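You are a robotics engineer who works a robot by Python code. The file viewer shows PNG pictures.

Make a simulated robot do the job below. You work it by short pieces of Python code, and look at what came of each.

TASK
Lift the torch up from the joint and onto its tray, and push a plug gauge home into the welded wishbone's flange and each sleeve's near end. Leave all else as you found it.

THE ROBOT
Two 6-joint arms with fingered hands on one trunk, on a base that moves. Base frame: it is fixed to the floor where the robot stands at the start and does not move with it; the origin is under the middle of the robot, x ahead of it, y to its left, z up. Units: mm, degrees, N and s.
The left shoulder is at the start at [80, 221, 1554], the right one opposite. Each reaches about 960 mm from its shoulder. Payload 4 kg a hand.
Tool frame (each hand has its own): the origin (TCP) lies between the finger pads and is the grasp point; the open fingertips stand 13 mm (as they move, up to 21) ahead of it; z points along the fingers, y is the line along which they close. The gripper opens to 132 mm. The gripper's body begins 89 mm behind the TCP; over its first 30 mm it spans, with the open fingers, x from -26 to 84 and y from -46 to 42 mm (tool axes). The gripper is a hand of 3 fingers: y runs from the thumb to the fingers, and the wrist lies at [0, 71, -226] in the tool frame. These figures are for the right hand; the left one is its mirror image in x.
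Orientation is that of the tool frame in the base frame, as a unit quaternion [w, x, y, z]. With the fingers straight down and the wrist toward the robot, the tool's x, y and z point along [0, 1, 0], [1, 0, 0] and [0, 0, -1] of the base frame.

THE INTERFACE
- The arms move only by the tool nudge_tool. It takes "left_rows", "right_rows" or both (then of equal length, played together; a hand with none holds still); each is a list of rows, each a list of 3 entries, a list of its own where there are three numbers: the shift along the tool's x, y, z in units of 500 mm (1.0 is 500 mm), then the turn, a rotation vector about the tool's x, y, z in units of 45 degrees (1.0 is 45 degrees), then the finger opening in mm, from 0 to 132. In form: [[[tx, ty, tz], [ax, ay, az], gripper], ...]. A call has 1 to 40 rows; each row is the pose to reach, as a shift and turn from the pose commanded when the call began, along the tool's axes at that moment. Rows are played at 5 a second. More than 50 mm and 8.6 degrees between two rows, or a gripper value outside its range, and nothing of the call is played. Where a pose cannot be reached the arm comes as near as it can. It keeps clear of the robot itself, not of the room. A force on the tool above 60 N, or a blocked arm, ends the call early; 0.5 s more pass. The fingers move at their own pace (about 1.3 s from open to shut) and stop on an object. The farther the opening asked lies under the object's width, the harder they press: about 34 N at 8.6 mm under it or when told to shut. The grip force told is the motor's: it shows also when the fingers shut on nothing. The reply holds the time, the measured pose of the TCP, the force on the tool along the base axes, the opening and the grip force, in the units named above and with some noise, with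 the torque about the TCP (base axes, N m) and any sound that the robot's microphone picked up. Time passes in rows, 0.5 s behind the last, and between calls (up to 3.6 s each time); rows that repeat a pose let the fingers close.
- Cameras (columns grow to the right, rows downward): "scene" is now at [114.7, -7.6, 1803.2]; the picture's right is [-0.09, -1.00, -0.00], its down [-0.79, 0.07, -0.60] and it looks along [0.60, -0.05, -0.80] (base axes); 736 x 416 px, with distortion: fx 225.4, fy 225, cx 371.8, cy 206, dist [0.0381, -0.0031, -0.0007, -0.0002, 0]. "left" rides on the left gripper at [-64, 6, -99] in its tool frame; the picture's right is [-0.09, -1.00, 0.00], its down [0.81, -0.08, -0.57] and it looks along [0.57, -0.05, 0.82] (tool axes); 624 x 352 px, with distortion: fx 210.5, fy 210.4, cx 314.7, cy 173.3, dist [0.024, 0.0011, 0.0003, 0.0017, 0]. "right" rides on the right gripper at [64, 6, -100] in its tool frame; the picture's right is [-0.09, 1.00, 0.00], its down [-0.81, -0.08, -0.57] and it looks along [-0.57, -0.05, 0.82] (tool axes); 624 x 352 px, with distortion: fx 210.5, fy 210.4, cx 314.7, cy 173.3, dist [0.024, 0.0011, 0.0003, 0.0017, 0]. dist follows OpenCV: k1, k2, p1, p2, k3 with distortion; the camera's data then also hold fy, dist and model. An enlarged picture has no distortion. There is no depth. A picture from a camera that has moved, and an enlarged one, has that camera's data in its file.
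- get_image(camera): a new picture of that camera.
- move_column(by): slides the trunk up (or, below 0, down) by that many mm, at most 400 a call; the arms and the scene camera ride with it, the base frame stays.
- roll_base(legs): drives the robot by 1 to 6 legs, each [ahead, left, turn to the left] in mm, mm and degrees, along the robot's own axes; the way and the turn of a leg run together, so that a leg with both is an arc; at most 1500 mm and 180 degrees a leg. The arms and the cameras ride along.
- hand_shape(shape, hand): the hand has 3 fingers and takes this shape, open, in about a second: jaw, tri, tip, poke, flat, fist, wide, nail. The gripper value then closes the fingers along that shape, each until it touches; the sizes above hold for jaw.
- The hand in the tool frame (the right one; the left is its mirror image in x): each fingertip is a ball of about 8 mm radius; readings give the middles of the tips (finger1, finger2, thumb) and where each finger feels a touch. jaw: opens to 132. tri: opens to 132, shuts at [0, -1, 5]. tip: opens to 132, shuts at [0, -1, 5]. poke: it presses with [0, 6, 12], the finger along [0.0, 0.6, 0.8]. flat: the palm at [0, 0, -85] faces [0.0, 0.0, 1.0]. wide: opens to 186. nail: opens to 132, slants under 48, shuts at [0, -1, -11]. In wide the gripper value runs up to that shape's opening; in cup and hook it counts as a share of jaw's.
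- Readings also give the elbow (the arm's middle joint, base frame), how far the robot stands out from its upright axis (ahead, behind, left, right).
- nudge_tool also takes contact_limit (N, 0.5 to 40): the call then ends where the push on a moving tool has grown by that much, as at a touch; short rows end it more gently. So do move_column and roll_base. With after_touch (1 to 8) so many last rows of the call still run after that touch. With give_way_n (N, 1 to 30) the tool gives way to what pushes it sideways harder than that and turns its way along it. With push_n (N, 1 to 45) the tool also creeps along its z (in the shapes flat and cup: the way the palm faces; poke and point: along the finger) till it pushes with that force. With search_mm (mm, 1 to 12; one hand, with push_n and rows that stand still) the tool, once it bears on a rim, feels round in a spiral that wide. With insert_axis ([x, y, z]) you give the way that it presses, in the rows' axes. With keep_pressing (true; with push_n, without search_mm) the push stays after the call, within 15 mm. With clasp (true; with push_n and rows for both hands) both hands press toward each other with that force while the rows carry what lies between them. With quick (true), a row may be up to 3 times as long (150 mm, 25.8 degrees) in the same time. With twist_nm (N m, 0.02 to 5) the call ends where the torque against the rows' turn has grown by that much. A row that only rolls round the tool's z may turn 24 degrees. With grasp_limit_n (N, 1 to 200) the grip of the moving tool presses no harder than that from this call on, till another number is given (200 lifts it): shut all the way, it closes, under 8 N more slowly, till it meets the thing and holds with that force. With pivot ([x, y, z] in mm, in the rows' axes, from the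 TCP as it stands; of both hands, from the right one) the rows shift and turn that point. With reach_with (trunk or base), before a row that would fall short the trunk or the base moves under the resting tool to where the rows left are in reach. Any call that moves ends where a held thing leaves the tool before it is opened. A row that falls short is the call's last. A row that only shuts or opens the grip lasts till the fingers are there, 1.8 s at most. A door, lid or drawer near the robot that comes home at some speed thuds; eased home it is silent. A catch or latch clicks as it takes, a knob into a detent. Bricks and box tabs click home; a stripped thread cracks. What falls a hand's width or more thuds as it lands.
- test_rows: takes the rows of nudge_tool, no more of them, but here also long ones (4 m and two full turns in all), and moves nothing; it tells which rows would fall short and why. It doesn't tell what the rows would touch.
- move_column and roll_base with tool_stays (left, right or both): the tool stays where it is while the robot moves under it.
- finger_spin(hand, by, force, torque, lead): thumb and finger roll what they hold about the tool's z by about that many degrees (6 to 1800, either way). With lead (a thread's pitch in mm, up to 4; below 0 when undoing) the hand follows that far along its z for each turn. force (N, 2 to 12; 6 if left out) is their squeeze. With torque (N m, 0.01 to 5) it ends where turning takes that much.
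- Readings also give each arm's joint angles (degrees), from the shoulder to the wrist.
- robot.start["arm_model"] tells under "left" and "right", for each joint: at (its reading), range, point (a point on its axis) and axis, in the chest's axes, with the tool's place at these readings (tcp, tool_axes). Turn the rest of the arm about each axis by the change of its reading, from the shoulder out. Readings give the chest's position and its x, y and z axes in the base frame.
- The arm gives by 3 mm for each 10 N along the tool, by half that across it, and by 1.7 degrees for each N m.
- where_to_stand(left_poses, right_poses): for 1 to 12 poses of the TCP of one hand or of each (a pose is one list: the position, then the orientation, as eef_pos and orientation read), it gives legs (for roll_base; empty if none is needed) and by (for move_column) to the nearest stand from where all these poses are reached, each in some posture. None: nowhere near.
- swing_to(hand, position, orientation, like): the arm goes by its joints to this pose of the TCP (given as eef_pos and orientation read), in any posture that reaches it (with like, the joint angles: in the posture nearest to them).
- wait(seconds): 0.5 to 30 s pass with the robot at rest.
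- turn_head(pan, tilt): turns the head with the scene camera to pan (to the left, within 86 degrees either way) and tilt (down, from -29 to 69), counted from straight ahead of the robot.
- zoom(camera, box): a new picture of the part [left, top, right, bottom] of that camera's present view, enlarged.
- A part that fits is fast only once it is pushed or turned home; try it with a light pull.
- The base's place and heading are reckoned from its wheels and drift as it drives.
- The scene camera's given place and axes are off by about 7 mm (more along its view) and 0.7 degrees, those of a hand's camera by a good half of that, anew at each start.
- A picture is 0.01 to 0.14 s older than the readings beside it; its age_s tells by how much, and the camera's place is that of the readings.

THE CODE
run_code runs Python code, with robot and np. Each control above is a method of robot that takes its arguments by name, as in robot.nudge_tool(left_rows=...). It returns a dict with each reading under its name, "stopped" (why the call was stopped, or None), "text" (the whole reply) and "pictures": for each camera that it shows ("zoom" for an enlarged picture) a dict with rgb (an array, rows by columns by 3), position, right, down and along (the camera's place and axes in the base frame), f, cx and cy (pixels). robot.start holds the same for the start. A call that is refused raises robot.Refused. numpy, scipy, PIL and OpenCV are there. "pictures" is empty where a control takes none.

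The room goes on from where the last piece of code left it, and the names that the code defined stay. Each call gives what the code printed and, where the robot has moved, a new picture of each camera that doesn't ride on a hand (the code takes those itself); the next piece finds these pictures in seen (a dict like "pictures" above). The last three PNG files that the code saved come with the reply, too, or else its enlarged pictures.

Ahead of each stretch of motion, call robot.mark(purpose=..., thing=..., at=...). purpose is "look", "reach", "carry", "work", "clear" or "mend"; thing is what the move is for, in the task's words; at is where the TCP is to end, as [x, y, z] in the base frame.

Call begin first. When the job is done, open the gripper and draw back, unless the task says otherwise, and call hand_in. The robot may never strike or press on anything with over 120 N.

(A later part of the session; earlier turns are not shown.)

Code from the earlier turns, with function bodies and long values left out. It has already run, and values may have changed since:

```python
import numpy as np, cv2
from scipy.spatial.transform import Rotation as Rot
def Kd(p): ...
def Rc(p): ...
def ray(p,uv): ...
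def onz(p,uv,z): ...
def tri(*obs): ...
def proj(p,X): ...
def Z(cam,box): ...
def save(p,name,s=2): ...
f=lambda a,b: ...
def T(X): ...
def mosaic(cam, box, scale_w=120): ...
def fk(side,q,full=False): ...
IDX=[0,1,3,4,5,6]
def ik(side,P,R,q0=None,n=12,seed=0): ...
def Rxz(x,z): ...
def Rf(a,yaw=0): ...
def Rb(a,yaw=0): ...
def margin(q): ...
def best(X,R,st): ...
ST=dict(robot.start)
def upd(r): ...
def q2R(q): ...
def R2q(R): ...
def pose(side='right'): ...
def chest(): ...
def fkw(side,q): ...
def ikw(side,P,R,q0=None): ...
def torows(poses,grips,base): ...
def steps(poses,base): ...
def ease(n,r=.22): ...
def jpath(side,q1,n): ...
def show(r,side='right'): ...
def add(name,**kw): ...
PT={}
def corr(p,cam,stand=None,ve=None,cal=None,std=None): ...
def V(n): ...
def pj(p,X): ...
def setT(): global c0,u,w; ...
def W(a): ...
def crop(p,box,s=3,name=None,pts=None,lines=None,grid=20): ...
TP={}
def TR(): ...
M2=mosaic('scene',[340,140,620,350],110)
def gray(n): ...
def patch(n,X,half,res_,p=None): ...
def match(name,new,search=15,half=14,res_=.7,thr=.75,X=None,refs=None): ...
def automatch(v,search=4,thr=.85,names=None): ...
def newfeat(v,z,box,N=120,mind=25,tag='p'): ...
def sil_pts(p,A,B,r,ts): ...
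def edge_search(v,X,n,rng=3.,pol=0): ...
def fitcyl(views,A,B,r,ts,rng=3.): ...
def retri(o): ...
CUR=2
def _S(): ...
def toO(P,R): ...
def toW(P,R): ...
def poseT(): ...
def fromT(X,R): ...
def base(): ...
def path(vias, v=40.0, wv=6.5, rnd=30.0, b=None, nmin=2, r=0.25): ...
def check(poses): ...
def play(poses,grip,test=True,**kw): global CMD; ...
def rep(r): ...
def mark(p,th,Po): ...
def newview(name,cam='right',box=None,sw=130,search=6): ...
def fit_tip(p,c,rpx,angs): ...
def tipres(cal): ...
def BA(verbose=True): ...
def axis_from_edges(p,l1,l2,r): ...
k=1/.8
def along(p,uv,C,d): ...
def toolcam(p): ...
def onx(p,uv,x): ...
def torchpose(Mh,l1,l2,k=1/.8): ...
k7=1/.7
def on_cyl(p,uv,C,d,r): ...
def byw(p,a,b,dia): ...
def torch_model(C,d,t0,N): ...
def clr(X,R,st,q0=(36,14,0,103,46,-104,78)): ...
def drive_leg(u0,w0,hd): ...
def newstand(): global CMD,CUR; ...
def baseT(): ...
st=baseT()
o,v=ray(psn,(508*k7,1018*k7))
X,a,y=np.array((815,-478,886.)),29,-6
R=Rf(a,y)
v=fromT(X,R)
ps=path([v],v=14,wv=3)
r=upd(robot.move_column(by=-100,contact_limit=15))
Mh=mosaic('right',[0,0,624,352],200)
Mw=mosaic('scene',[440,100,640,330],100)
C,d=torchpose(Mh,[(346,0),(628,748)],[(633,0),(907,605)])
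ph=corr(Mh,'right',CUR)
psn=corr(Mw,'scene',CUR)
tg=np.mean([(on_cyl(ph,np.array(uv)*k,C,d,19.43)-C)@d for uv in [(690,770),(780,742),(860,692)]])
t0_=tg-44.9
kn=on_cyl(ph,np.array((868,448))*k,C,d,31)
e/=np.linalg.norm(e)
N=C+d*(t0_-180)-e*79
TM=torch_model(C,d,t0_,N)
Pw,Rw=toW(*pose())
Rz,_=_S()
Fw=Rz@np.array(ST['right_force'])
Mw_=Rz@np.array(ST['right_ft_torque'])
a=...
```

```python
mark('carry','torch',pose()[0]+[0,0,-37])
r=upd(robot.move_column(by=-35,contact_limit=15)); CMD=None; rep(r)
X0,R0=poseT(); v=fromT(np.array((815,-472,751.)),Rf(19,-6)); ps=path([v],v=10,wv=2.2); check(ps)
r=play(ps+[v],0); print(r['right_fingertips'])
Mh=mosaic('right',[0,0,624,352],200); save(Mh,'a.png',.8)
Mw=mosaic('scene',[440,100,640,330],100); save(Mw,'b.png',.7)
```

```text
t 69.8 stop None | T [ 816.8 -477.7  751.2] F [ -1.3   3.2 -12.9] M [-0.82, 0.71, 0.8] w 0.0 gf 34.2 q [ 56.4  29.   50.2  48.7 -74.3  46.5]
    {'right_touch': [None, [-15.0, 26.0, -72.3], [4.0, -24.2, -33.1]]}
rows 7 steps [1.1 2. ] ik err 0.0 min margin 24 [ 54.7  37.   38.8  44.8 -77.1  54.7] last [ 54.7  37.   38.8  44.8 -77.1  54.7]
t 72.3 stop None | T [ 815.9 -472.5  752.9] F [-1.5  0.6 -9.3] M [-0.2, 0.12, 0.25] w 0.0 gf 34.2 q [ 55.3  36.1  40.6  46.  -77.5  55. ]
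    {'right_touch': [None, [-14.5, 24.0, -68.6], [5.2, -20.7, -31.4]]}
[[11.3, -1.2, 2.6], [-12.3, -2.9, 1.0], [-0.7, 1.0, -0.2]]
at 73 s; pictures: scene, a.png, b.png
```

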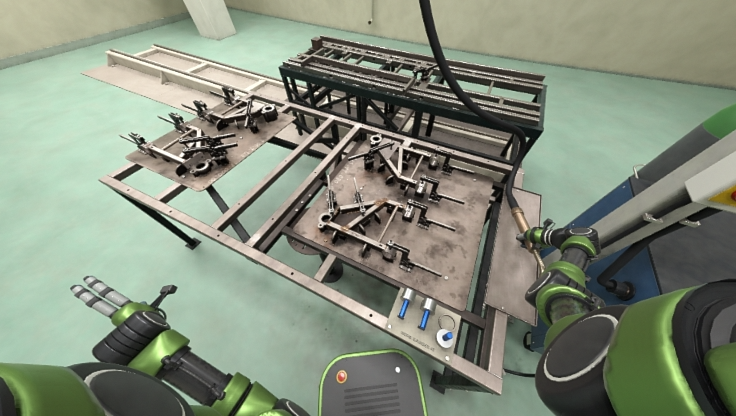

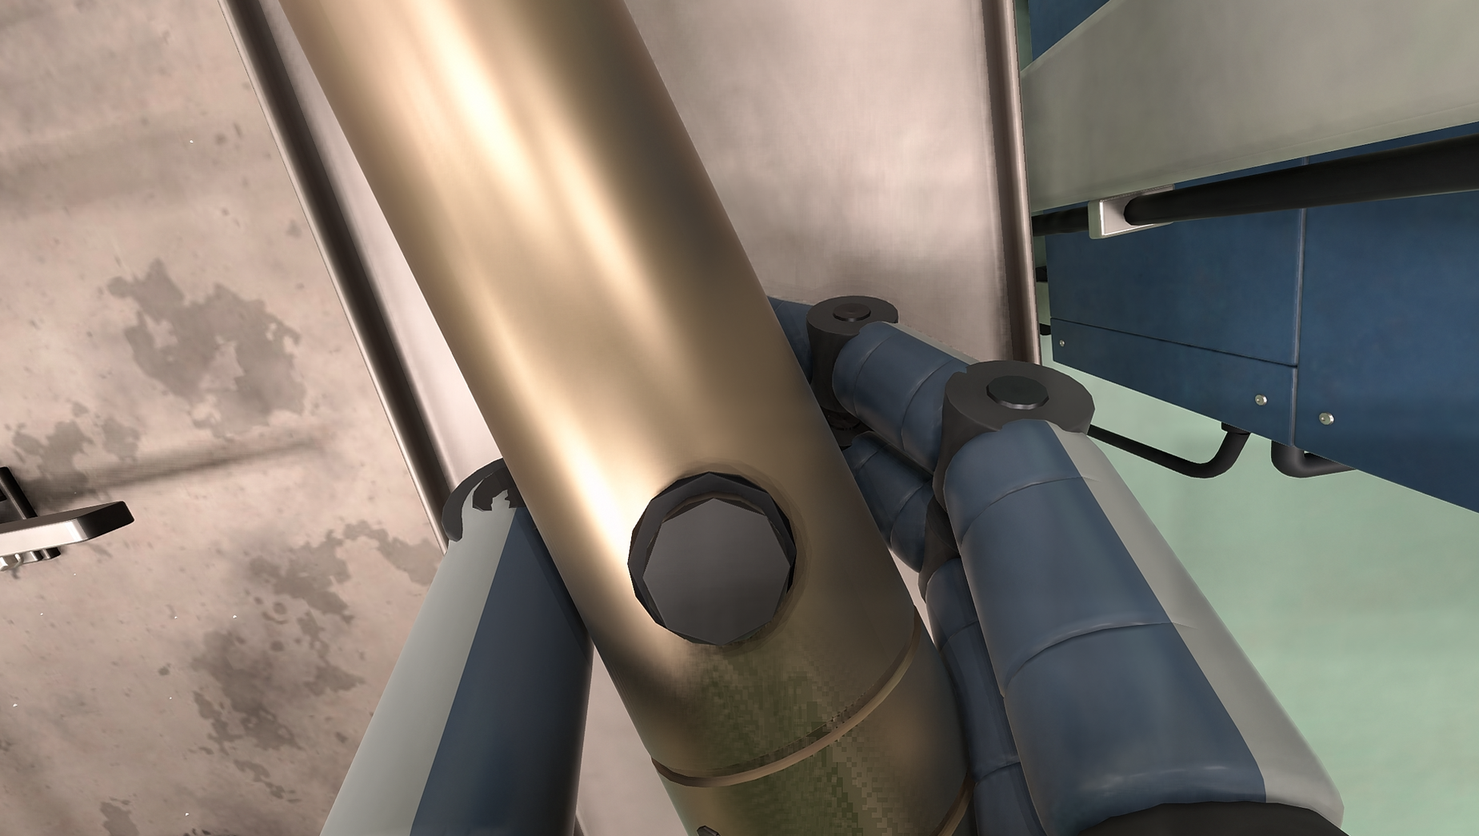

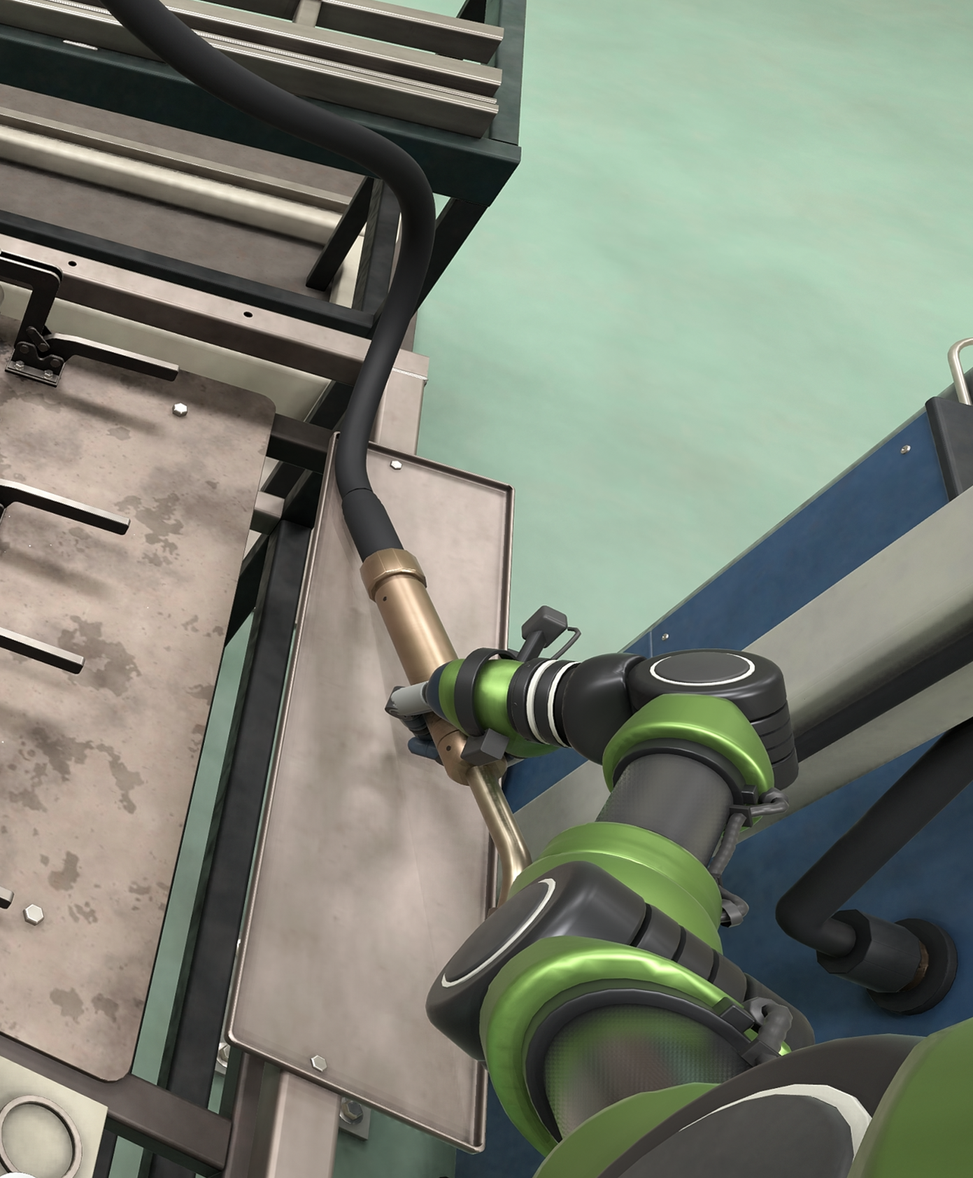

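```python
def measure_torch(Mh,l1,l2,groove,knob):
    C,d=torchpose(Mh,l1,l2); ph=corr(Mh,'right',CUR)
    tg=np.mean([(on_cyl(ph,np.array(uv)*k,C,d,19.43)-C)@d for uv in groove]); t0=tg-44.9
    kn=on_cyl(ph,np.array(knob)*k,C,d,29); e=kn-C-d*((kn-C)@d); e/=np.linalg.norm(e)
    n=np.cross([0,0,1],d); n/=np.linalg.norm(n); up_=np.cross(d,n)
    N=C+d*(t0-180)-e*79; print('knob along %.0f'%((kn-C)@d-t0),'nozzle roll from left %.0f'%np.degrees(np.arctan2(-e@up_,-e@n)))
    print('nozzle',T(N),'bend',T(C+d*(t0-75)),'front',T(C+d*t0),'ring',T(C+d*(t0+224)),'boot end',T(C+d*(t0+327)))
    Pw,Rw=toW(*pose()); Rz,_=_S(); Mc=Rz@np.array(ST['right_ft_torque'])-np.cross((C-Pw)/1000,Rz@np.array(ST['right_force'])); print('roll torque %.2f'%(Mc@d))
    return C,d,t0,N,e
C,d,t0_,N,e=measure_torch(Mh,[(278,0),(650,755)],[(625,0),(917,618)],[(700,780),(790,752),(870,698)],(716,570))
psn=corr(Mw,'scene',CUR); print(pj(psn,[N,C+d*(t0_-75),C+d*t0_,C+d*(t0_+224),C+d*(t0_+327)])*.7)
print(along(psn,(359*k7,498*k7),C,d),t0_+327)
```

```text
axis pt in tool [ 19.3 -12.  -39.7] dir in tool [0.793, -0.357, 0.493] T [ 822.1 -462.   797. ] yaw 14.6 pitch -11.1
knob along 67 nozzle roll from left -74
nozzle [ 556.3 -508.8  772.4] bend [ 675.7 -500.2  826.7] front [ 746.9 -481.6  812.3] ring [ 959.6 -426.2  769.1] boot end [1057.4 -400.8  749.2]
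roll torque -0.08
[[ 474.1 1047.2]
 [ 513.3  859.6]
 [ 478.1  774.8]
 [ 395.1  575.3]
 [ 365.2  503.4]]
(np.float64(257.7951544775371), np.float64(3.060831744131064)) 247.74633381600023
at 73 s; pictures: none, as the robot has not moved
```

```python
v=fromT(np.array((815,-458,751.)),Rf(19,2)); b=base()
e_=ease(10); ps=[(b[0]+(v[0]-b[0])*s_,Rot.from_rotvec(Rot.from_matrix(v[1]@b[1].T).as_rotvec()*s_).as_matrix()@b[1]) for s_ in e_]; check(ps)
mark('carry','torch',v[0])
r=play(ps+[v],list(np.linspace(12,62,10))+[62]); print(r['right_fingertips'])
Mh=mosaic('right',[0,0,624,352],200); save(Mh,'a.png',.8)
Mw=mosaic('scene',[440,100,640,330],100); save(Mw,'b.png',.7)
```

```text
rows 10 steps [1.7 1. ] ik err 0.0 min margin 19 [ 54.   39.8  33.6  44.2 -80.3  47.9] last [ 54.   39.8  33.6  44.2 -80.3  47.9]
t 76.5 stop None | T [ 814.3 -458.9  752.5] F [-0.2 -1.1 -0.4] M [0.04, 0.02, 0.0] w 62.2 gf 0.0 q [ 54.3  39.9  34.8  44.5 -81.8  50.1]
    {'right_touch': [None, [-14.1, 45.8, -27.5], None]}
[[12.4, 39.5, 5.1], [-11.7, 40.3, 5.5], [-0.9, -40.7, 4.1]]
at 76 s; pictures: scene, a.png, b.png
```

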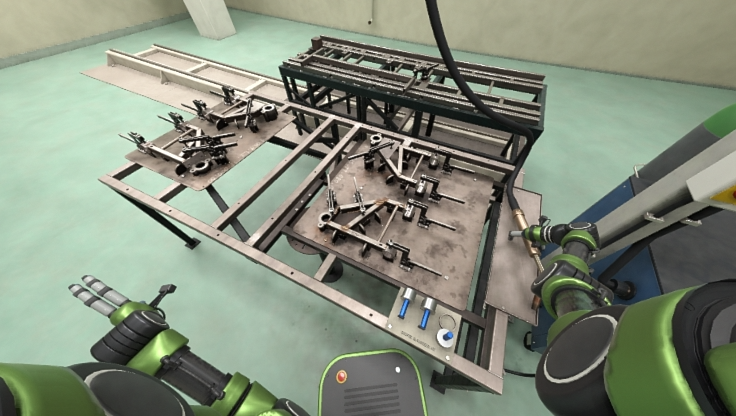

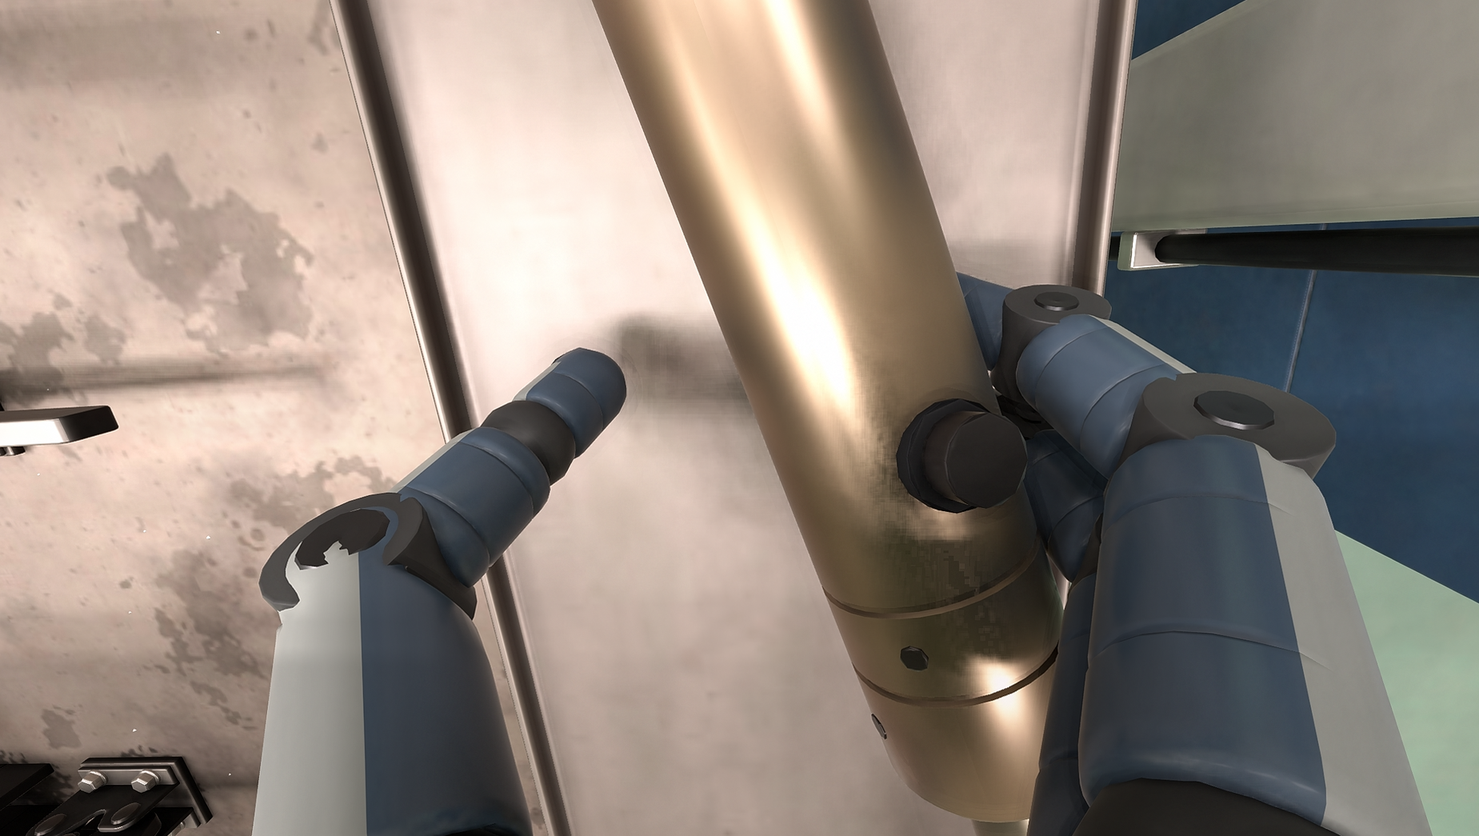

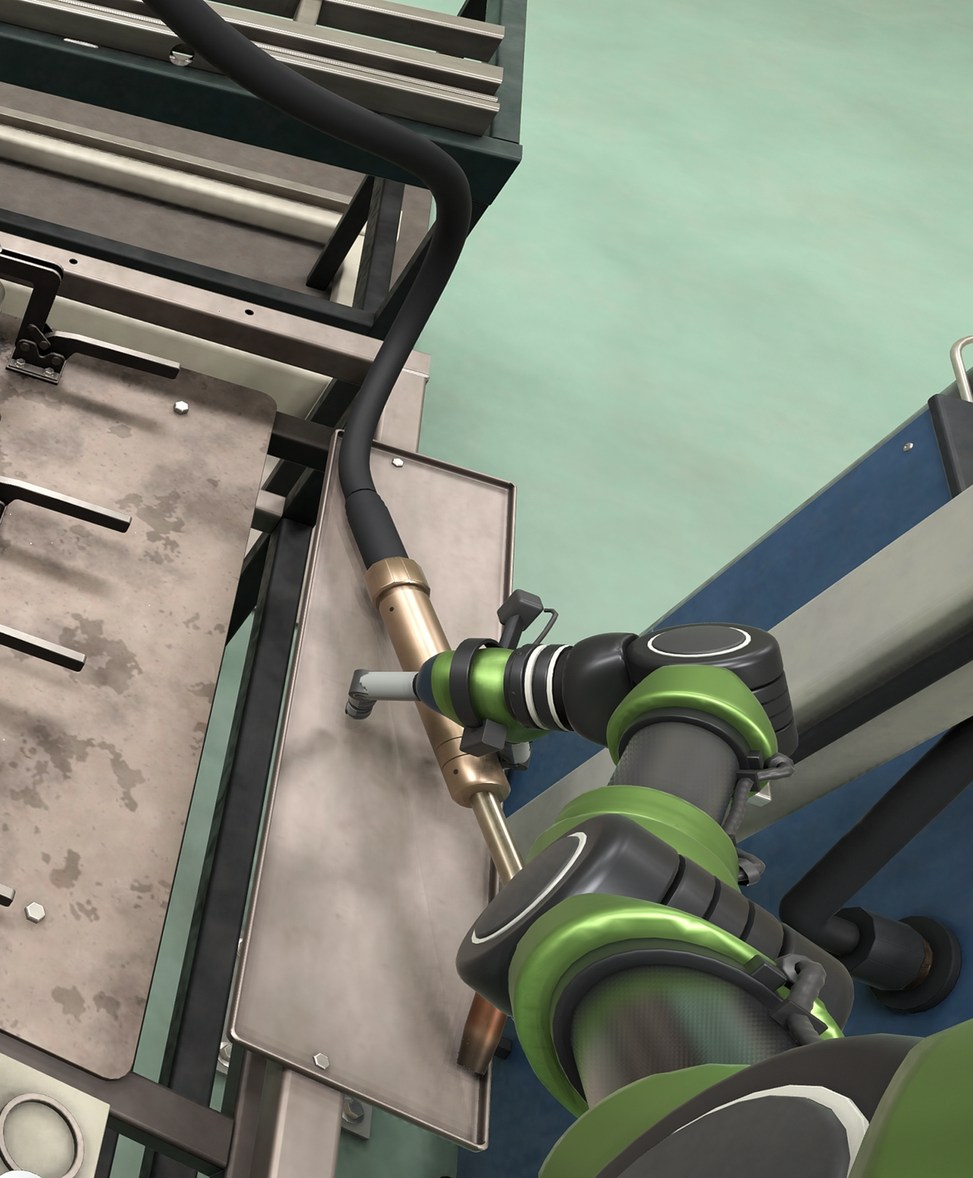

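```python
C,d,t0_,N,e=measure_torch(Mh,[(593,0),(822,585)],[(867,0),(985,355)],[(860,613),(930,612),(1000,582)],(982,460))
psn=corr(Mw,'scene',CUR); print('tip on tray',T(onz(psn,(469*k7,1068*k7),728)))
v=fromT(np.array((815,-414,752.)),Rf(19,2)); ps=path([v],v=6); check(ps)
mark('carry','torch',v[0])
r=play(ps+[v],62); print(r['right_fingertips'])
Mh=mosaic('right',[0,0,624,352],200); save(Mh,'a.png',.8)
Mw=mosaic('scene',[440,100,640,330],100); save(Mw,'b.png',.7)
```

```text
axis pt in tool [ 14.8  17.4 -18. ] dir in tool [0.856, -0.28, 0.434] T [ 823.1 -476.5  773.9] yaw 17.5 pitch -8.4
knob along 67 nozzle roll from left -73
nozzle [ 560.2 -535.6  737.1] bend [ 676.6 -522.8  796.5] front [ 747.4 -500.4  785.6] ring [ 958.7 -433.6  753. ] boot end [1055.8 -402.9  737.9]
roll torque 0.01
tip on tray [ 560.2 -526.4  728. ]
rows 10 steps [5.5 0. ] ik err 0.0 min margin 20 [ 53.7  39.6  34.8  44.1 -80.8  48.8] last [ 49.8  34.9  43.4  44.2 -81.   54.3]
t 78.9 stop None | T [ 814.6 -412.9  756. ] F [-0.4  0.3 -0.3] M [-0.0, -0.01, 0.01] w 61.8 gf 0.1 q [ 50.1  34.8  44.4  44.6 -82.2  56.3]
[[12.4, 39.5, 5.1], [-12.1, 38.2, 4.8], [-0.9, -40.7, 4.1]]
at 80 s; pictures: scene, a.png, b.png
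```

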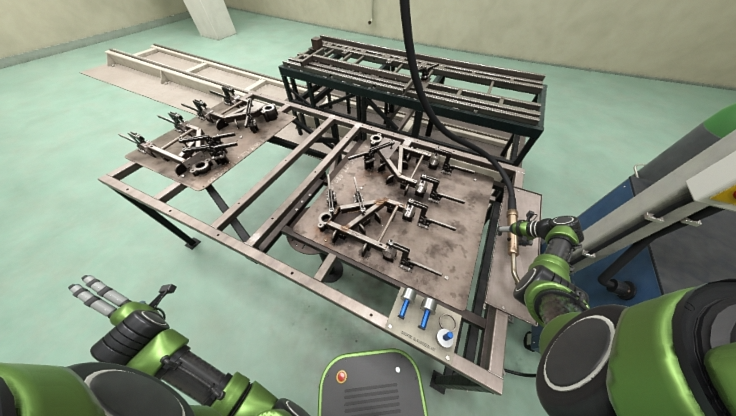

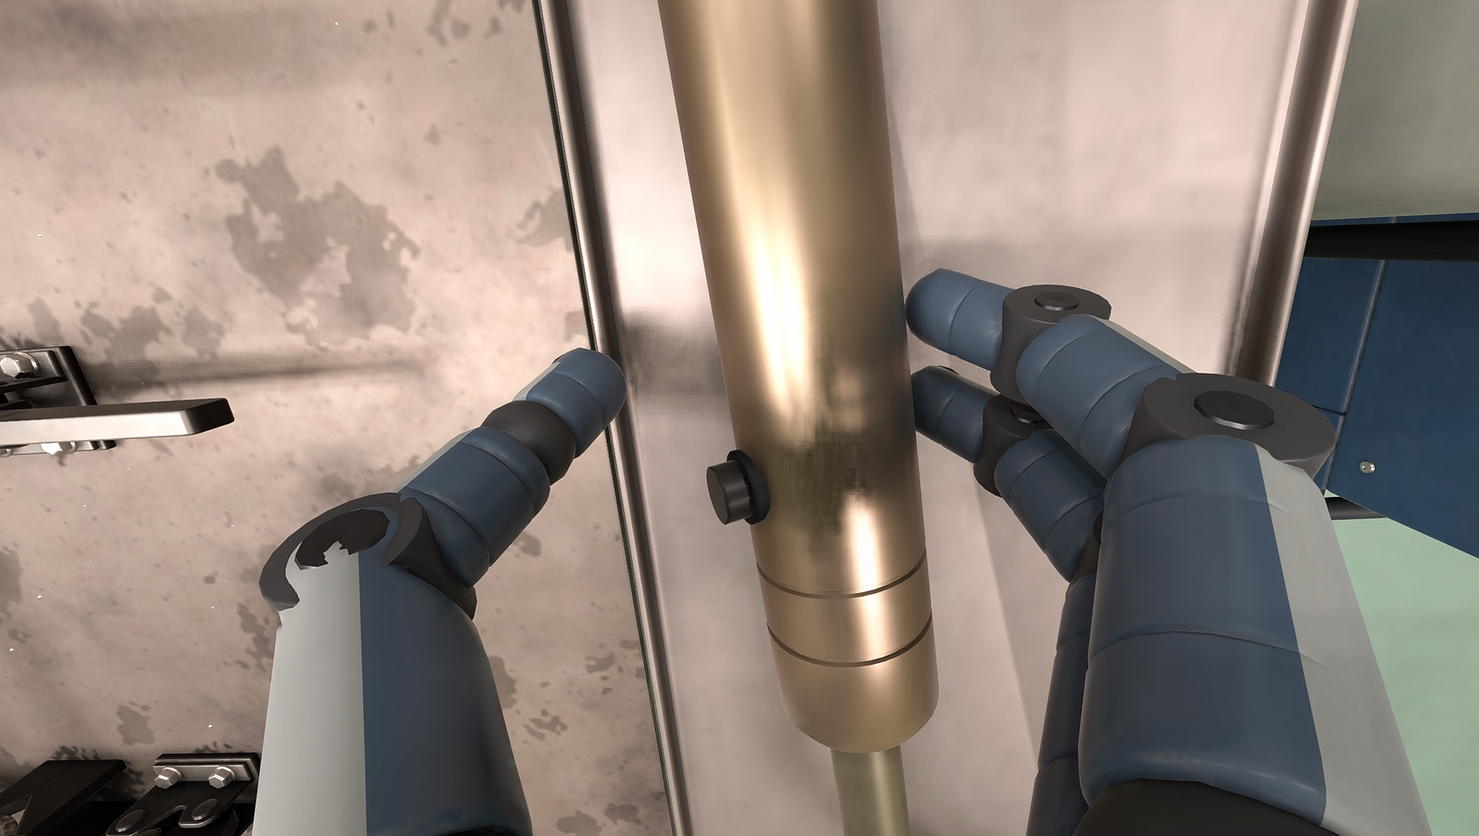

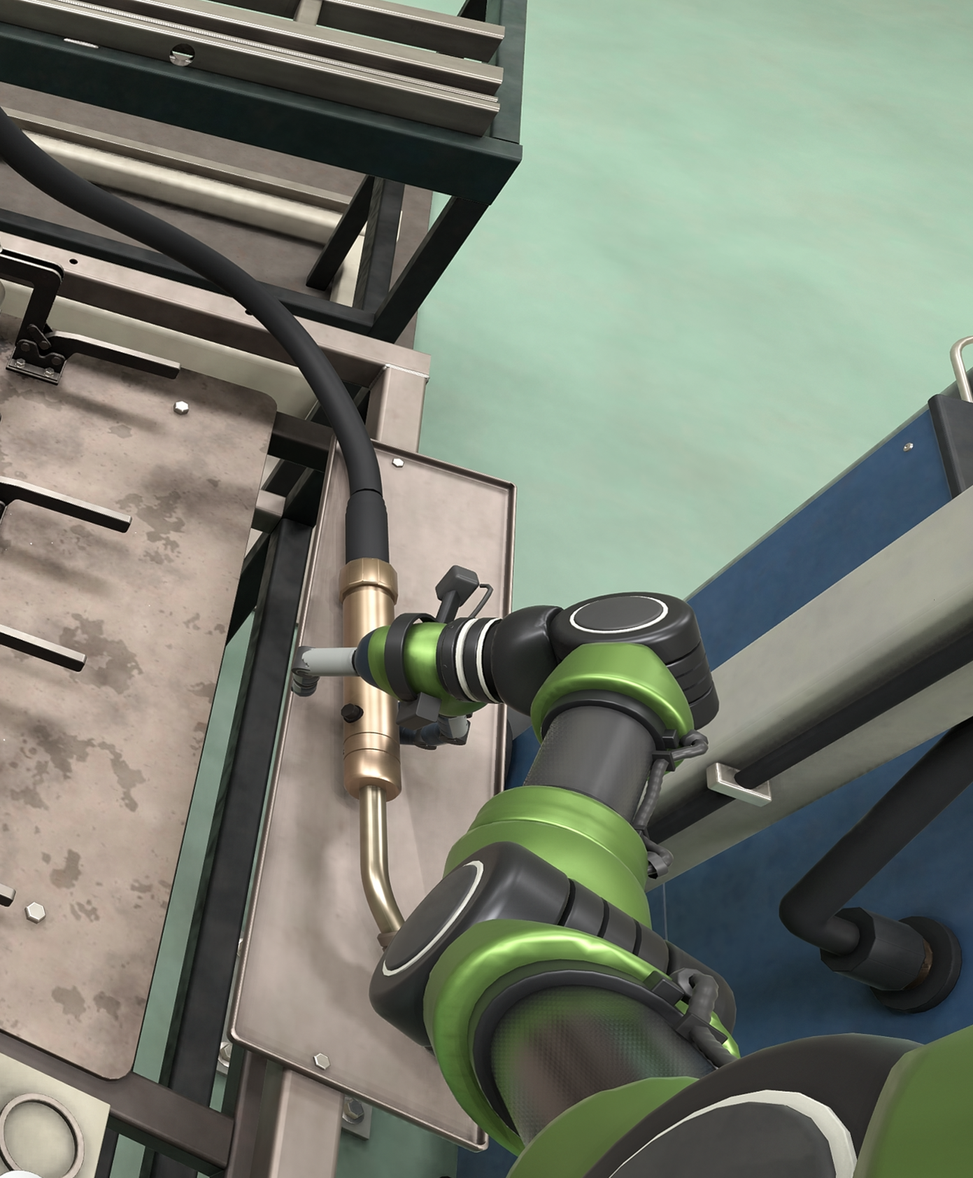

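```python
C,d,t0_,N,e=measure_torch(Mh,[(658,0),(756,560)],[(877,0),(925,545)],[(790,588),(850,596),(900,578)],(716,494))
# refreshed places of gauges and bores
for k_,o in {'flange':dict(s0=(443,678),s1=(401,942),s2=(487,892)),
'slv1':dict(s0=(671,829),r1=(396,317),s1=(868,962)),'slv2':dict(s0=(803,698),r1=(583,162),s1=(852,683)),
'g1end':dict(s0=(651,988),r1=(292,495),s1=(1103,1236),r2=(944,1582)),'g2end':dict(s0=(721,1028),r1=(365,545),s1=(1221,1223),r2=(1126,1577)),
'g3col':dict(s0=(793,1068),r1=(444,596),s1=(1334,1206),r2=(1310,1553))}.items():
    X,e_=retri(o); TP[k_]=X; print(k_,T(X),e_)
print('g3top',T(PT['g3top']),'clampA',T(PT['clampA']),'clamp1',T(PT['clamp1']),'ear',T(PT['ear']))
crop(M2,(400,740,680,1040),3.5,'a.png')
```

```text
axis pt in tool [ 0.3 12.1  1.5] dir in tool [0.934, -0.069, 0.352] T [ 815.5 -425.   754.4] yaw 4.9 pitch -2.8
knob along 69 nozzle roll from left -141
nozzle [ 554.7 -509.   717.7] bend [ 656.3 -438.6  762.2] front [ 731.  -432.2  758.6] ring [ 953.9 -413.1  747.7] boot end [1056.4 -404.3  742.7]
roll torque -0.01
flange [586.3 381.3 686.1] [1.8, 1.4, 0.5]
slv1 [534.   27.  702.9] [2.0, 1.0, 1.1]
slv2 [777.5  27.2 704. ] [3.9, 2.3, 4.1]
g1end [ 319.7 -112.3  764.8] [0.8, 0.8, 0.9, 0.8]
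g2end [ 320.  -187.7  765.3] [0.6, 0.3, 0.8, 0.9]
g3col [ 323.9 -261.   762.7] [0.3, 1.0, 0.7, 0.8]
g3top [ 323.3 -260.7  820.4] clampA [594.7 340.3 785.5] clamp1 [554.9  26.7 793.2] ear [542.1 382.4 686.6]
at 80 s; pictures: a.png
```

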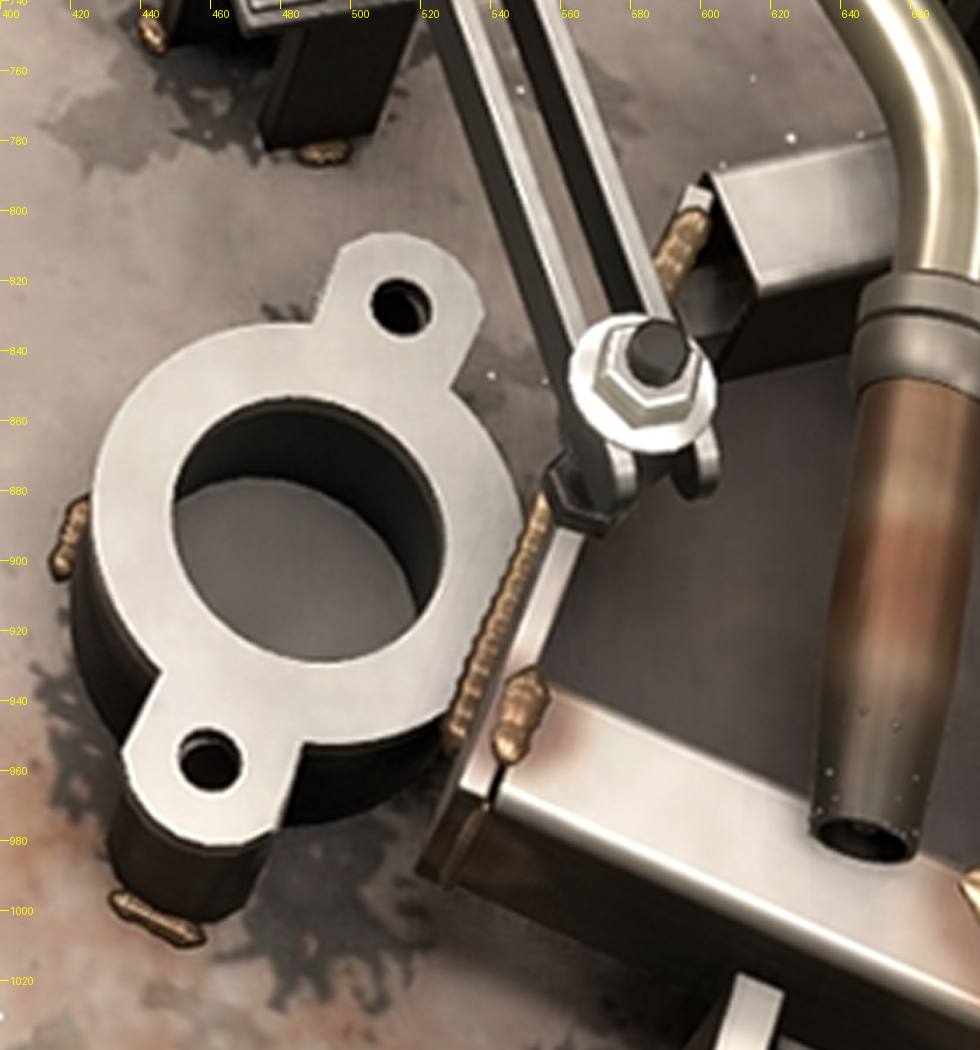

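```python
def bestb(X,R,st,seeds=([0,10,0,80,-40,-80,-90],[0,10,0,80,-10,-60,-155])):
    u0,w0,hd,h=st; Rz=Rot.from_euler('z',-hd,degrees=True).as_matrix()
    P=Rz@np.array([X[0]-u0,X[1]-w0,0])+np.array([-5,0,X[2]-h]); Rr=Rz@R; out=[]
    for q0 in seeds:
        q,e=ik('right',P,Rr,q0=q0); out.append((round(margin(q)) if e<1 else -round(e),np.round(q[IDX]).astype(int).tolist()))
        if e<1: break
    return max(out)
for st3 in [(60,60,0),(100,60,0),(100,120,0),(100,0,0),(60,60,10)]:
  for h in (1280,1350,1420):
    st=(*st3,h); print(st)
    print('    ','g3',max(bestb((324,-261,870),Rf(0,y),st) for y in(-170,-150,-130)),'fl',bestb((586,381,726),Rf(0,-67),st),'g1',bestb((352,-112,820),Rb(5),st),'g2',bestb((352,-188,820),Rb(5),st))
    print('    ','s1',bestb((466,27,706),Rb(5),st),'s2',bestb((752,27,706),Rb(5),st),'s2up',bestb((660,27,850),Rb(5),st))
```

```text
(60, 60, 0, 1280)
     g3 (-19, [9, -22, 147, -41, -108, -129]) fl (6, [-54, 53, 21, -29, -42, -133]) g1 (-32, [-27, -27, 141, -41, -115, -81]) g2 (1, [-13, -25, 142, -45, -114, -96])
     s1 (-15, [-39, 1, 99, -37, -115, -62]) s2 (-9, [-23, 55, 12, -38, -82, -54]) s2up (-21, [-27, 30, 82, -44, -115, -82])
(60, 60, 0, 1350)
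     g3 (5, [10, -31, 142, -37, -94, -119]) fl (-26, [-53, 51, 12, -39, -29, -120]) g1 (-8, [-31, -25, 129, -40, -115, -72]) g2 (10, [-13, -29, 132, -41, -105, -86])
     s1 (5, [-40, 3, 85, -34, -110, -54]) s2 (-35, [-23, 50, 12, -39, -73, -49]) s2up (3, [-27, 30, 71, -41, -112, -73])
(60, 60, 0, 1420)
     g3 (16, [10, -33, 131, -37, -84, -111]) fl (-60, [-53, 46, 12, -52, -21, -107]) g1 (6, [-32, -24, 117, -38, -109, -64]) g2 (19, [-13, -29, 120, -40, -96, -78])
     s1 (16, [-40, 6, 70, -33, -99, -47]) s2 (-66, [-23, 45, 12, -41, -64, -45]) s2up (12, [-27, 30, 59, -38, -103, -65])
(100, 60, 0, 1280)
     g3 (-39, [9, -26, 147, -43, -108, -128]) fl (26, [-57, 42, 41, -27, -52, -136]) g1 (-35, [-31, -34, 145, -38, -115, -76]) g2 (1, [-16, -33, 146, -44, -114, -91])
     s1 (-24, [-43, -5, 105, -35, -115, -58]) s2 (21, [-25, 42, 38, -38, -94, -61]) s2up (-35, [-29, 22, 92, -45, -115, -83])
(100, 60, 0, 1350)
     g3 (2, [13, -39, 145, -36, -89, -118]) fl (-10, [-56, 51, 12, -40, -33, -118]) g1 (-13, [-35, -32, 133, -38, -115, -66]) g2 (11, [-16, -35, 135, -41, -104, -81])
     s1 (2, [-44, -1, 90, -33, -113, -51]) s2 (-13, [-25, 49, 12, -38, -77, -49]) s2up (-6, [-29, 23, 81, -41, -115, -74])
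(100, 60, 0, 1420)
     g3 (13, [13, -40, 134, -37, -79, -111]) fl (-44, [-56, 45, 12, -51, -24, -105]) g1 (4, [-38, -29, 121, -36, -111, -57]) g2 (20, [-16, -35, 123, -40, -95, -74])
     s1 (13, [-44, 1, 75, -31, -102, -44]) s2 (-45, [-24, 44, 12, -40, -67, -44]) s2up (7, [-29, 23, 70, -38, -108, -66])
(100, 120, 0, 1280)
     g3 (-28, [33, -23, 147, -30, -98, -144]) fl (28, [-53, 31, 61, -22, -58, -144]) g1 (-6, [-20, -33, 146, -43, -115, -87]) g2 (1, [6, -34, 146, -40, -100, -106])
     s1 (-9, [-36, -9, 109, -38, -115, -65]) s2 (20, [-20, 35, 50, -39, -95, -69]) s2up (-26, [-23, 20, 98, -45, -115, -89])
(100, 120, 0, 1350)
     g3 (4, [35, -34, 143, -28, -80, -137]) fl (29, [-53, 34, 44, -27, -45, -136]) g1 (7, [-21, -34, 135, -41, -108, -77]) g2 (11, [6, -36, 136, -39, -89, -98])
     s1 (6, [-37, -7, 96, -36, -109, -57]) s2 (-3, [-20, 48, 12, -40, -76, -53]) s2up (1, [-23, 20, 87, -42, -114, -80])
(100, 120, 0, 1420)
     g3 (15, [35, -35, 132, -29, -69, -131]) fl (-12, [-53, 44, 12, -46, -26, -113]) g1 (16, [-21, -34, 123, -39, -99, -70]) g2 (23, [6, -36, 124, -40, -81, -91])
     s1 (16, [-37, -5, 82, -34, -99, -50]) s2 (-32, [-19, 43, 12, -42, -66, -48]) s2up (9, [-23, 19, 77, -40, -106, -73])
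(100, 0, 0, 1280)
     g3 (-41, [-12, -29, 147, -47, -115, -111]) fl (-17, [-59, 57, 12, -37, -38, -121]) g1 (-61, [-41, -32, 143, -34, -115, -65]) g2 (-27, [-28, -34, 146, -40, -115, -79])
     s1 (-34, [-49, 0, 98, -33, -115, -52]) s2 (-4, [-30, 55, 12, -36, -86, -50]) s2up (-42, [-34, 27, 85, -43, -115, -77])
(100, 0, 0, 1350)
     g3 (2, [-12, -39, 145, -41, -104, -99]) fl (-44, [-59, 52, 12, -44, -30, -111]) g1 (-37, [-44, -29, 131, -33, -115, -57]) g2 (-6, [-33, -32, 133, -39, -115, -69])
     s1 (0, [-50, 5, 82, -31, -115, -44]) s2 (-29, [-30, 50, 12, -37, -77, -45]) s2up (-10, [-35, 28, 73, -39, -115, -68])
(100, 0, 0, 1420)
     g3 (13, [-12, -40, 134, -40, -95, -91]) fl (-79, [-59, 47, 12, -56, -23, -99]) g1 (-13, [-48, -25, 118, -32, -115, -49]) g2 (7, [-34, -31, 121, -37, -108, -60])
     s1 (11, [-50, 9, 66, -28, -104, -38]) s2 (-60, [-29, 45, 12, -38, -67, -41]) s2up (7, [-35, 29, 61, -36, -108, -60])
(60, 60, 10, 1280)
     g3 (-36, [26, -25, 147, -39, -105, -133]) fl (32, [-45, 39, 47, -25, -54, -138]) g1 (-27, [-17, -34, 145, -40, -115, -79]) g2 (1, [1, -33, 146, -43, -110, -95])
     s1 (-19, [-31, -6, 106, -36, -115, -61]) s2 (21, [-13, 40, 41, -38, -94, -63]) s2up (-32, [-17, 22, 93, -45, -115, -85])
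(60, 60, 10, 1350)
     g3 (2, [30, -37, 145, -34, -86, -124]) fl (-2, [-45, 51, 12, -38, -33, -120]) g1 (-5, [-22, -31, 133, -39, -115, -69]) g2 (12, [1, -36, 135, -41, -100, -86])
     s1 (3, [-32, -3, 92, -34, -112, -53]) s2 (-11, [-13, 49, 12, -39, -76, -50]) s2up (-2, [-17, 23, 82, -42, -115, -76])
(60, 60, 10, 1420)
     g3 (14, [30, -38, 133, -35, -76, -117]) fl (-36, [-45, 45, 12, -50, -24, -108]) g1 (7, [-23, -31, 121, -37, -108, -61]) g2 (24, [1, -35, 123, -40, -91, -79])
     s1 (14, [-32, 0, 77, -32, -101, -46]) s2 (-42, [-13, 44, 12, -41, -67, -45]) s2up (8, [-18, 22, 72, -39, -107, -68])
at 80 s; pictures: none, as the robot has not moved
```

```python
def probe(qs):
    q0=np.array(ST['right_joint angles']); Pm,Rm=pose(); Pf,Rf_,_=fkw('right',q0); allq=[]; a=q0
    for q in qs:
        q=np.array(q,float); n=max(1,int(np.abs(q-a).max()/12)); allq+=[a+(q-a)*(i+1)/n for i in range(n)]; a=q
    ps=[(lambda o:(o[0]+(Pm-Pf),o[1]@Rf_.T@Rm))(fkw('right',q)) for q in allq[:40]]
    t=robot.test_rows(right_rows=torows(ps,60,pose()))['text'].split('\n')[0]
    return t[:110]
for j1 in (-20,0,10,20,30):
    for j2 in (-22,-30,-38,-46):
        print(j1,j2,probe([[j1,10,0,90,40,-85,70],[j1,j2,0,130,40,-85,80]]))
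```

```text
-20 -22 every row is in reach
-20 -30 every row is in reach
-20 -38 every row is in reach
-20 -46 every row is in reach
0 -22 every row is in reach
0 -30 every row is in reach
0 -38 every row is in reach
0 -46 every row is in reach
10 -22 every row is in reach
10 -30 every row is in reach
10 -38 right hand would fall short: row 7 (row 7: the arm would meet the robot's body; short by 11.0 mm and 1.0 degre
10 -46 right hand would fall short: row 7 (row 7: the arm would meet the robot's body; short by 41.0 mm and 2.0 degre
20 -22 every row is in reach
20 -30 right hand would fall short: row 6 (row 6: the arm would meet the robot's body; short by 50.0 mm and 2.0 degre
20 -38 right hand would fall short: row 6, 7 (row 6: the arm would meet the robot's body; short by 23.0 mm and 1.0 de
20 -46 right hand would fall short: row 6, 7 (row 6: the arm would meet the robot's body; short by 69.0 mm and 4.0 de
30 -22 every row is in reach
30 -30 right hand would fall short: row 6 (row 6: the arm would meet the robot's body; short by 43.0 mm and 2.0 degre
30 -38 right hand would fall short: row 6, 7 (row 6: the arm would meet the robot's body; short by 16.0 mm and 1.0 de
30 -46 right hand would fall short: row 6, 7 (row 6: the arm would meet the robot's body; short by 66.0 mm and 4.0 de
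at 80 s; pictures: scene
```

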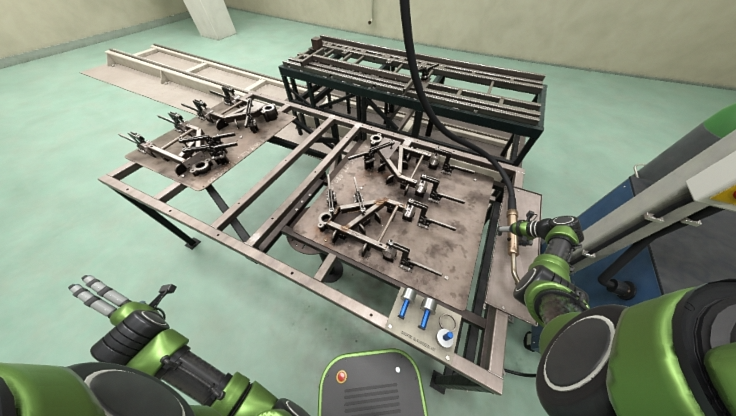

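```python
def ikst(side,X,R,st,q0):
    u0,w0,hd,h=st; Rz=Rot.from_euler('z',-hd,degrees=True).as_matrix()
    P=Rz@np.array([X[0]-u0,X[1]-w0,0])+np.array([-5,0,X[2]-h]); q,e=ik(side,P,Rz@R,q0=q0)
    return (round(margin(q)) if e<1 else -round(e)),np.round(q[IDX]).astype(int).tolist()
def Ry(az): return Rf(0,az+90)
qr=[0,10,0,80,40,-80,70]
for st3 in [(60,0,-5),(70,0,-8)]:
  for h in (1358,1400):
    st=(*st3,h); print(st)
    print('  R',[ikst('right',X,Rf(10),st,qr) for X in [(352,-112,768),(352,-112,830),(352,-188,768),(352,-188,830),(466,27,706),(508,27,706)]])
    print('  R',[ikst('right',X,Rf(10),st,qr) for X in [(600,27,850),(700,27,835)]],ikst('right',(752,27,706),Rf(10),(*st3,1240),qr))
    for az in (-10,20,45):
        print('  L g3',az,[ikst('left',X,Ry(az),st,[-60,20,0,70,-40,-90,-60]) for X in [(324,-261,798),(324,-261,880)]])
    print('  L fl',[ikst('left',X,Ry(45),st,[20,20,0,70,-10,-90,-20]) for X in [(586,381,726),(580,392,770),(540,400,820),(450,200,850)]])
```

```text
(60, 0, -5, 1358)
  R [(26, [-18, -29, 121, 38, -76, 96]), (15, [-18, -28, 132, 37, -85, 102]), (24, [5, -29, 122, 41, -91, 78]), (15, [5, -29, 132, 42, -98, 85]), (54, [-36, -3, 91, 33, -61, 108]), (52, [-33, 2, 84, 35, -63, 104])]
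  R [(33, [-28, 16, 91, 33, -82, 112]), (39, [-24, 31, 65, 36, -76, 102])] (29, [-22, 42, 44, 38, -68, 95])
  L g3 -10 [(-2, [-59, 25, 69, 35, -115, 64]), (-44, [-60, 22, 85, 39, -115, 74])]
  L g3 20 [(15, [-58, 20, 78, 41, -100, 89]), (5, [-58, 21, 89, 43, -110, 98])]
  L g3 45 [(29, [-58, 15, 85, 38, -86, 110]), (19, [-58, 17, 96, 38, -96, 118])]
  L fl [(-20, [29, 26, 53, 15, -115, 24]), (-55, [30, 19, 69, 15, -115, 26]), (-92, [32, 4, 96, 14, -115, 25]), (-72, [7, -17, 124, 30, -115, 59])]
(60, 0, -5, 1400)
  R [(33, [-18, -28, 114, 39, -71, 91]), (22, [-18, -29, 125, 38, -79, 98]), (29, [5, -28, 114, 41, -86, 74]), (22, [5, -29, 125, 41, -93, 80]), (60, [-36, -2, 82, 36, -55, 103]), (58, [-33, 4, 75, 37, -57, 99])]
  R [(38, [-28, 15, 85, 34, -77, 108]), (42, [-24, 31, 57, 37, -70, 98])] (29, [-22, 42, 44, 38, -68, 95])
  L g3 -10 [(6, [-59, 26, 60, 34, -109, 59]), (-23, [-60, 24, 76, 37, -115, 69])]
  L g3 20 [(20, [-58, 20, 70, 40, -95, 85]), (10, [-58, 20, 84, 41, -105, 94])]
  L g3 45 [(35, [-58, 15, 78, 38, -80, 106]), (24, [-58, 15, 90, 38, -91, 114])]
  L fl [(4, [30, 27, 46, 14, -111, 21]), (-23, [31, 26, 53, 14, -115, 22]), (-69, [33, 8, 85, 13, -115, 23]), (-56, [8, -15, 116, 29, -115, 56])]
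(70, 0, -8, 1358)
  R [(26, [-22, -28, 121, 38, -76, 96]), (16, [-22, -28, 131, 37, -84, 103]), (25, [1, -29, 122, 41, -90, 79]), (15, [1, -29, 132, 41, -98, 86]), (54, [-39, -3, 90, 33, -61, 108]), (53, [-36, 3, 84, 35, -62, 105])]
  R [(33, [-31, 16, 91, 33, -82, 112]), (40, [-27, 31, 64, 36, -75, 102])] (27, [-25, 43, 42, 38, -68, 94])
  L g3 -10 [(-2, [-58, 23, 72, 36, -115, 66]), (-42, [-59, 20, 88, 40, -115, 77])]
  L g3 20 [(15, [-57, 17, 81, 41, -100, 91]), (6, [-57, 19, 92, 43, -109, 100])]
  L g3 45 [(30, [-57, 12, 88, 37, -85, 112]), (19, [-57, 15, 98, 37, -96, 120])]
  L fl [(-29, [34, 21, 60, 14, -115, 23]), (-61, [35, 14, 76, 14, -115, 24]), (-94, [37, 1, 100, 13, -115, 23]), (-72, [10, -21, 127, 29, -115, 58])]
(70, 0, -8, 1400)
  R [(33, [-22, -28, 114, 39, -71, 92]), (22, [-22, -28, 125, 37, -79, 98]), (30, [1, -28, 114, 41, -85, 74]), (22, [1, -29, 125, 41, -93, 81]), (60, [-39, -1, 81, 36, -55, 103]), (59, [-36, 4, 75, 37, -56, 100])]
  R [(38, [-31, 15, 85, 34, -77, 108]), (41, [-27, 32, 56, 37, -69, 98])] (27, [-25, 43, 42, 38, -68, 94])
  L g3 -10 [(6, [-58, 24, 64, 35, -109, 62]), (-23, [-59, 21, 80, 38, -115, 72])]
  L g3 20 [(21, [-57, 17, 74, 40, -94, 87]), (10, [-57, 18, 87, 42, -105, 96])]
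  L g3 45 [(35, [-57, 12, 81, 38, -80, 108]), (25, [-57, 13, 93, 37, -90, 116])]
  L fl [(1, [34, 23, 52, 13, -114, 20]), (-32, [35, 21, 61, 13, -115, 21]), (-73, [38, 5, 89, 12, -115, 21]), (-56, [11, -18, 119, 28, -115, 54])]
at 80 s; pictures: none, as the robot has not moved
```

```python
ql=[20,0,0,100,-10,-60,150]
for st in [(112,8,-18,1358),(100,-10,-15,1358),(105,-5,-20,1358),(105,-5,-20,1400)]:
    print(st)
    print('  R',[ikst('right',X,Rf(10),st,qr) for X in [(352,-112,768),(352,-112,830),(352,-188,830),(508,27,706),(700,27,835)]],ikst('right',(752,27,706),Rf(10),(*st[:3],1240),qr))
    for az in (45,70,90):
        print('  L g3',az,[ikst('left',X,Ry(az),st,[-60,20,0,70,40,-90,100]) for X in [(324,-261,798),(324,-261,890)]])
    print('  L fl',[ikst('left',X,Ry(az),st,[40,0,0,100,10,-60,150]) for X,az in [((586,381,726),197),((580,392,770),197),((570,400,850),197),((500,200,890),160),((450,0,890),110)]])
```

```text
(112, 8, -18, 1358)
  R [(26, [-31, -29, 121, 38, -76, 96]), (15, [-31, -28, 132, 37, -85, 102]), (15, [-9, -29, 132, 42, -98, 85]), (52, [-46, 2, 84, 35, -63, 104]), (39, [-37, 31, 65, 36, -76, 102])] (28, [-35, 42, 43, 38, -68, 95])
  L g3 45 [(33, [-56, 6, 96, 35, -82, 120]), (21, [-56, 9, 107, 34, -94, 129])]
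  L g3 70 [(27, [-59, 3, 100, 22, -69, 145]), (21, [-59, 6, 112, 21, -83, 151])]
  L g3 90 [(3, [-62, 1, 101, 7, -63, 169]), (1, [-62, 5, 113, 7, -79, 171])]
  L fl [(12, [51, -11, 102, 12, -53, 160]), (13, [53, -11, 109, 13, -61, 159]), (11, [55, -9, 121, 13, -74, 161]), (4, [28, -29, 143, 19, -78, 152]), (8, [-19, -23, 139, 21, -82, 150])]
(100, -10, -15, 1358)
  R [(26, [-33, -28, 121, 37, -74, 100]), (16, [-33, -28, 131, 35, -82, 106]), (15, [-11, -29, 132, 41, -95, 89]), (54, [-45, 4, 83, 34, -61, 106]), (41, [-35, 32, 63, 35, -74, 103])] (26, [-34, 44, 41, 38, -66, 95])
  L g3 45 [(31, [-56, 6, 96, 36, -84, 118]), (19, [-56, 9, 108, 36, -96, 126])]
  L g3 70 [(30, [-58, 2, 101, 24, -70, 142]), (24, [-58, 6, 112, 23, -84, 148])]
  L g3 90 [(6, [-62, 1, 102, 10, -64, 166]), (4, [-62, 4, 114, 9, -79, 168])]
  L fl [(11, [47, -7, 98, 12, -53, 161]), (12, [49, -7, 106, 13, -61, 160]), (11, [51, -6, 118, 13, -74, 161]), (7, [27, -25, 140, 20, -81, 151]), (9, [-16, -21, 138, 24, -84, 146])]
(105, -5, -20, 1358)
  R [(27, [-35, -26, 120, 37, -76, 98]), (17, [-35, -25, 130, 36, -84, 105]), (17, [-15, -26, 130, 41, -96, 89]), (53, [-48, 6, 81, 35, -62, 105]), (42, [-39, 35, 59, 36, -73, 102])] (16, [-38, 49, 31, 40, -64, 91])
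  L g3 45 [(32, [-53, 4, 99, 35, -83, 120]), (20, [-53, 7, 111, 35, -95, 128])]
  L g3 70 [(27, [-56, 0, 103, 23, -70, 145]), (21, [-56, 4, 115, 21, -84, 151])]
  L g3 90 [(3, [-60, -1, 104, 8, -64, 169]), (1, [-60, 2, 116, 7, -79, 171])]
  L fl [(15, [55, -9, 100, 14, -54, 157]), (15, [58, -9, 108, 15, -61, 157]), (14, [60, -8, 120, 15, -75, 158]), (5, [35, -28, 142, 22, -81, 148]), (7, [-13, -25, 140, 23, -82, 147])]
(105, -5, -20, 1400)
  R [(35, [-35, -25, 112, 38, -70, 94]), (24, [-35, -26, 123, 37, -78, 100]), (23, [-15, -27, 124, 41, -91, 84]), (56, [-48, 7, 71, 38, -56, 99]), (35, [-39, 36, 50, 38, -67, 97])] (16, [-38, 49, 31, 40, -64, 91])
  L g3 45 [(38, [-53, 3, 92, 36, -77, 116]), (26, [-53, 5, 106, 35, -89, 124])]
  L g3 70 [(30, [-56, 0, 96, 24, -63, 142]), (24, [-56, 2, 110, 22, -77, 148])]
  L g3 90 [(4, [-60, -2, 98, 8, -57, 168]), (2, [-60, 0, 111, 7, -72, 170])]
  L fl [(17, [55, -8, 92, 16, -47, 155]), (18, [58, -9, 101, 16, -55, 154]), (16, [60, -9, 114, 15, -68, 156]), (11, [35, -30, 136, 23, -73, 144]), (13, [-13, -27, 134, 24, -75, 143])]
at 80 s; pictures: none, as the robot has not moved
```

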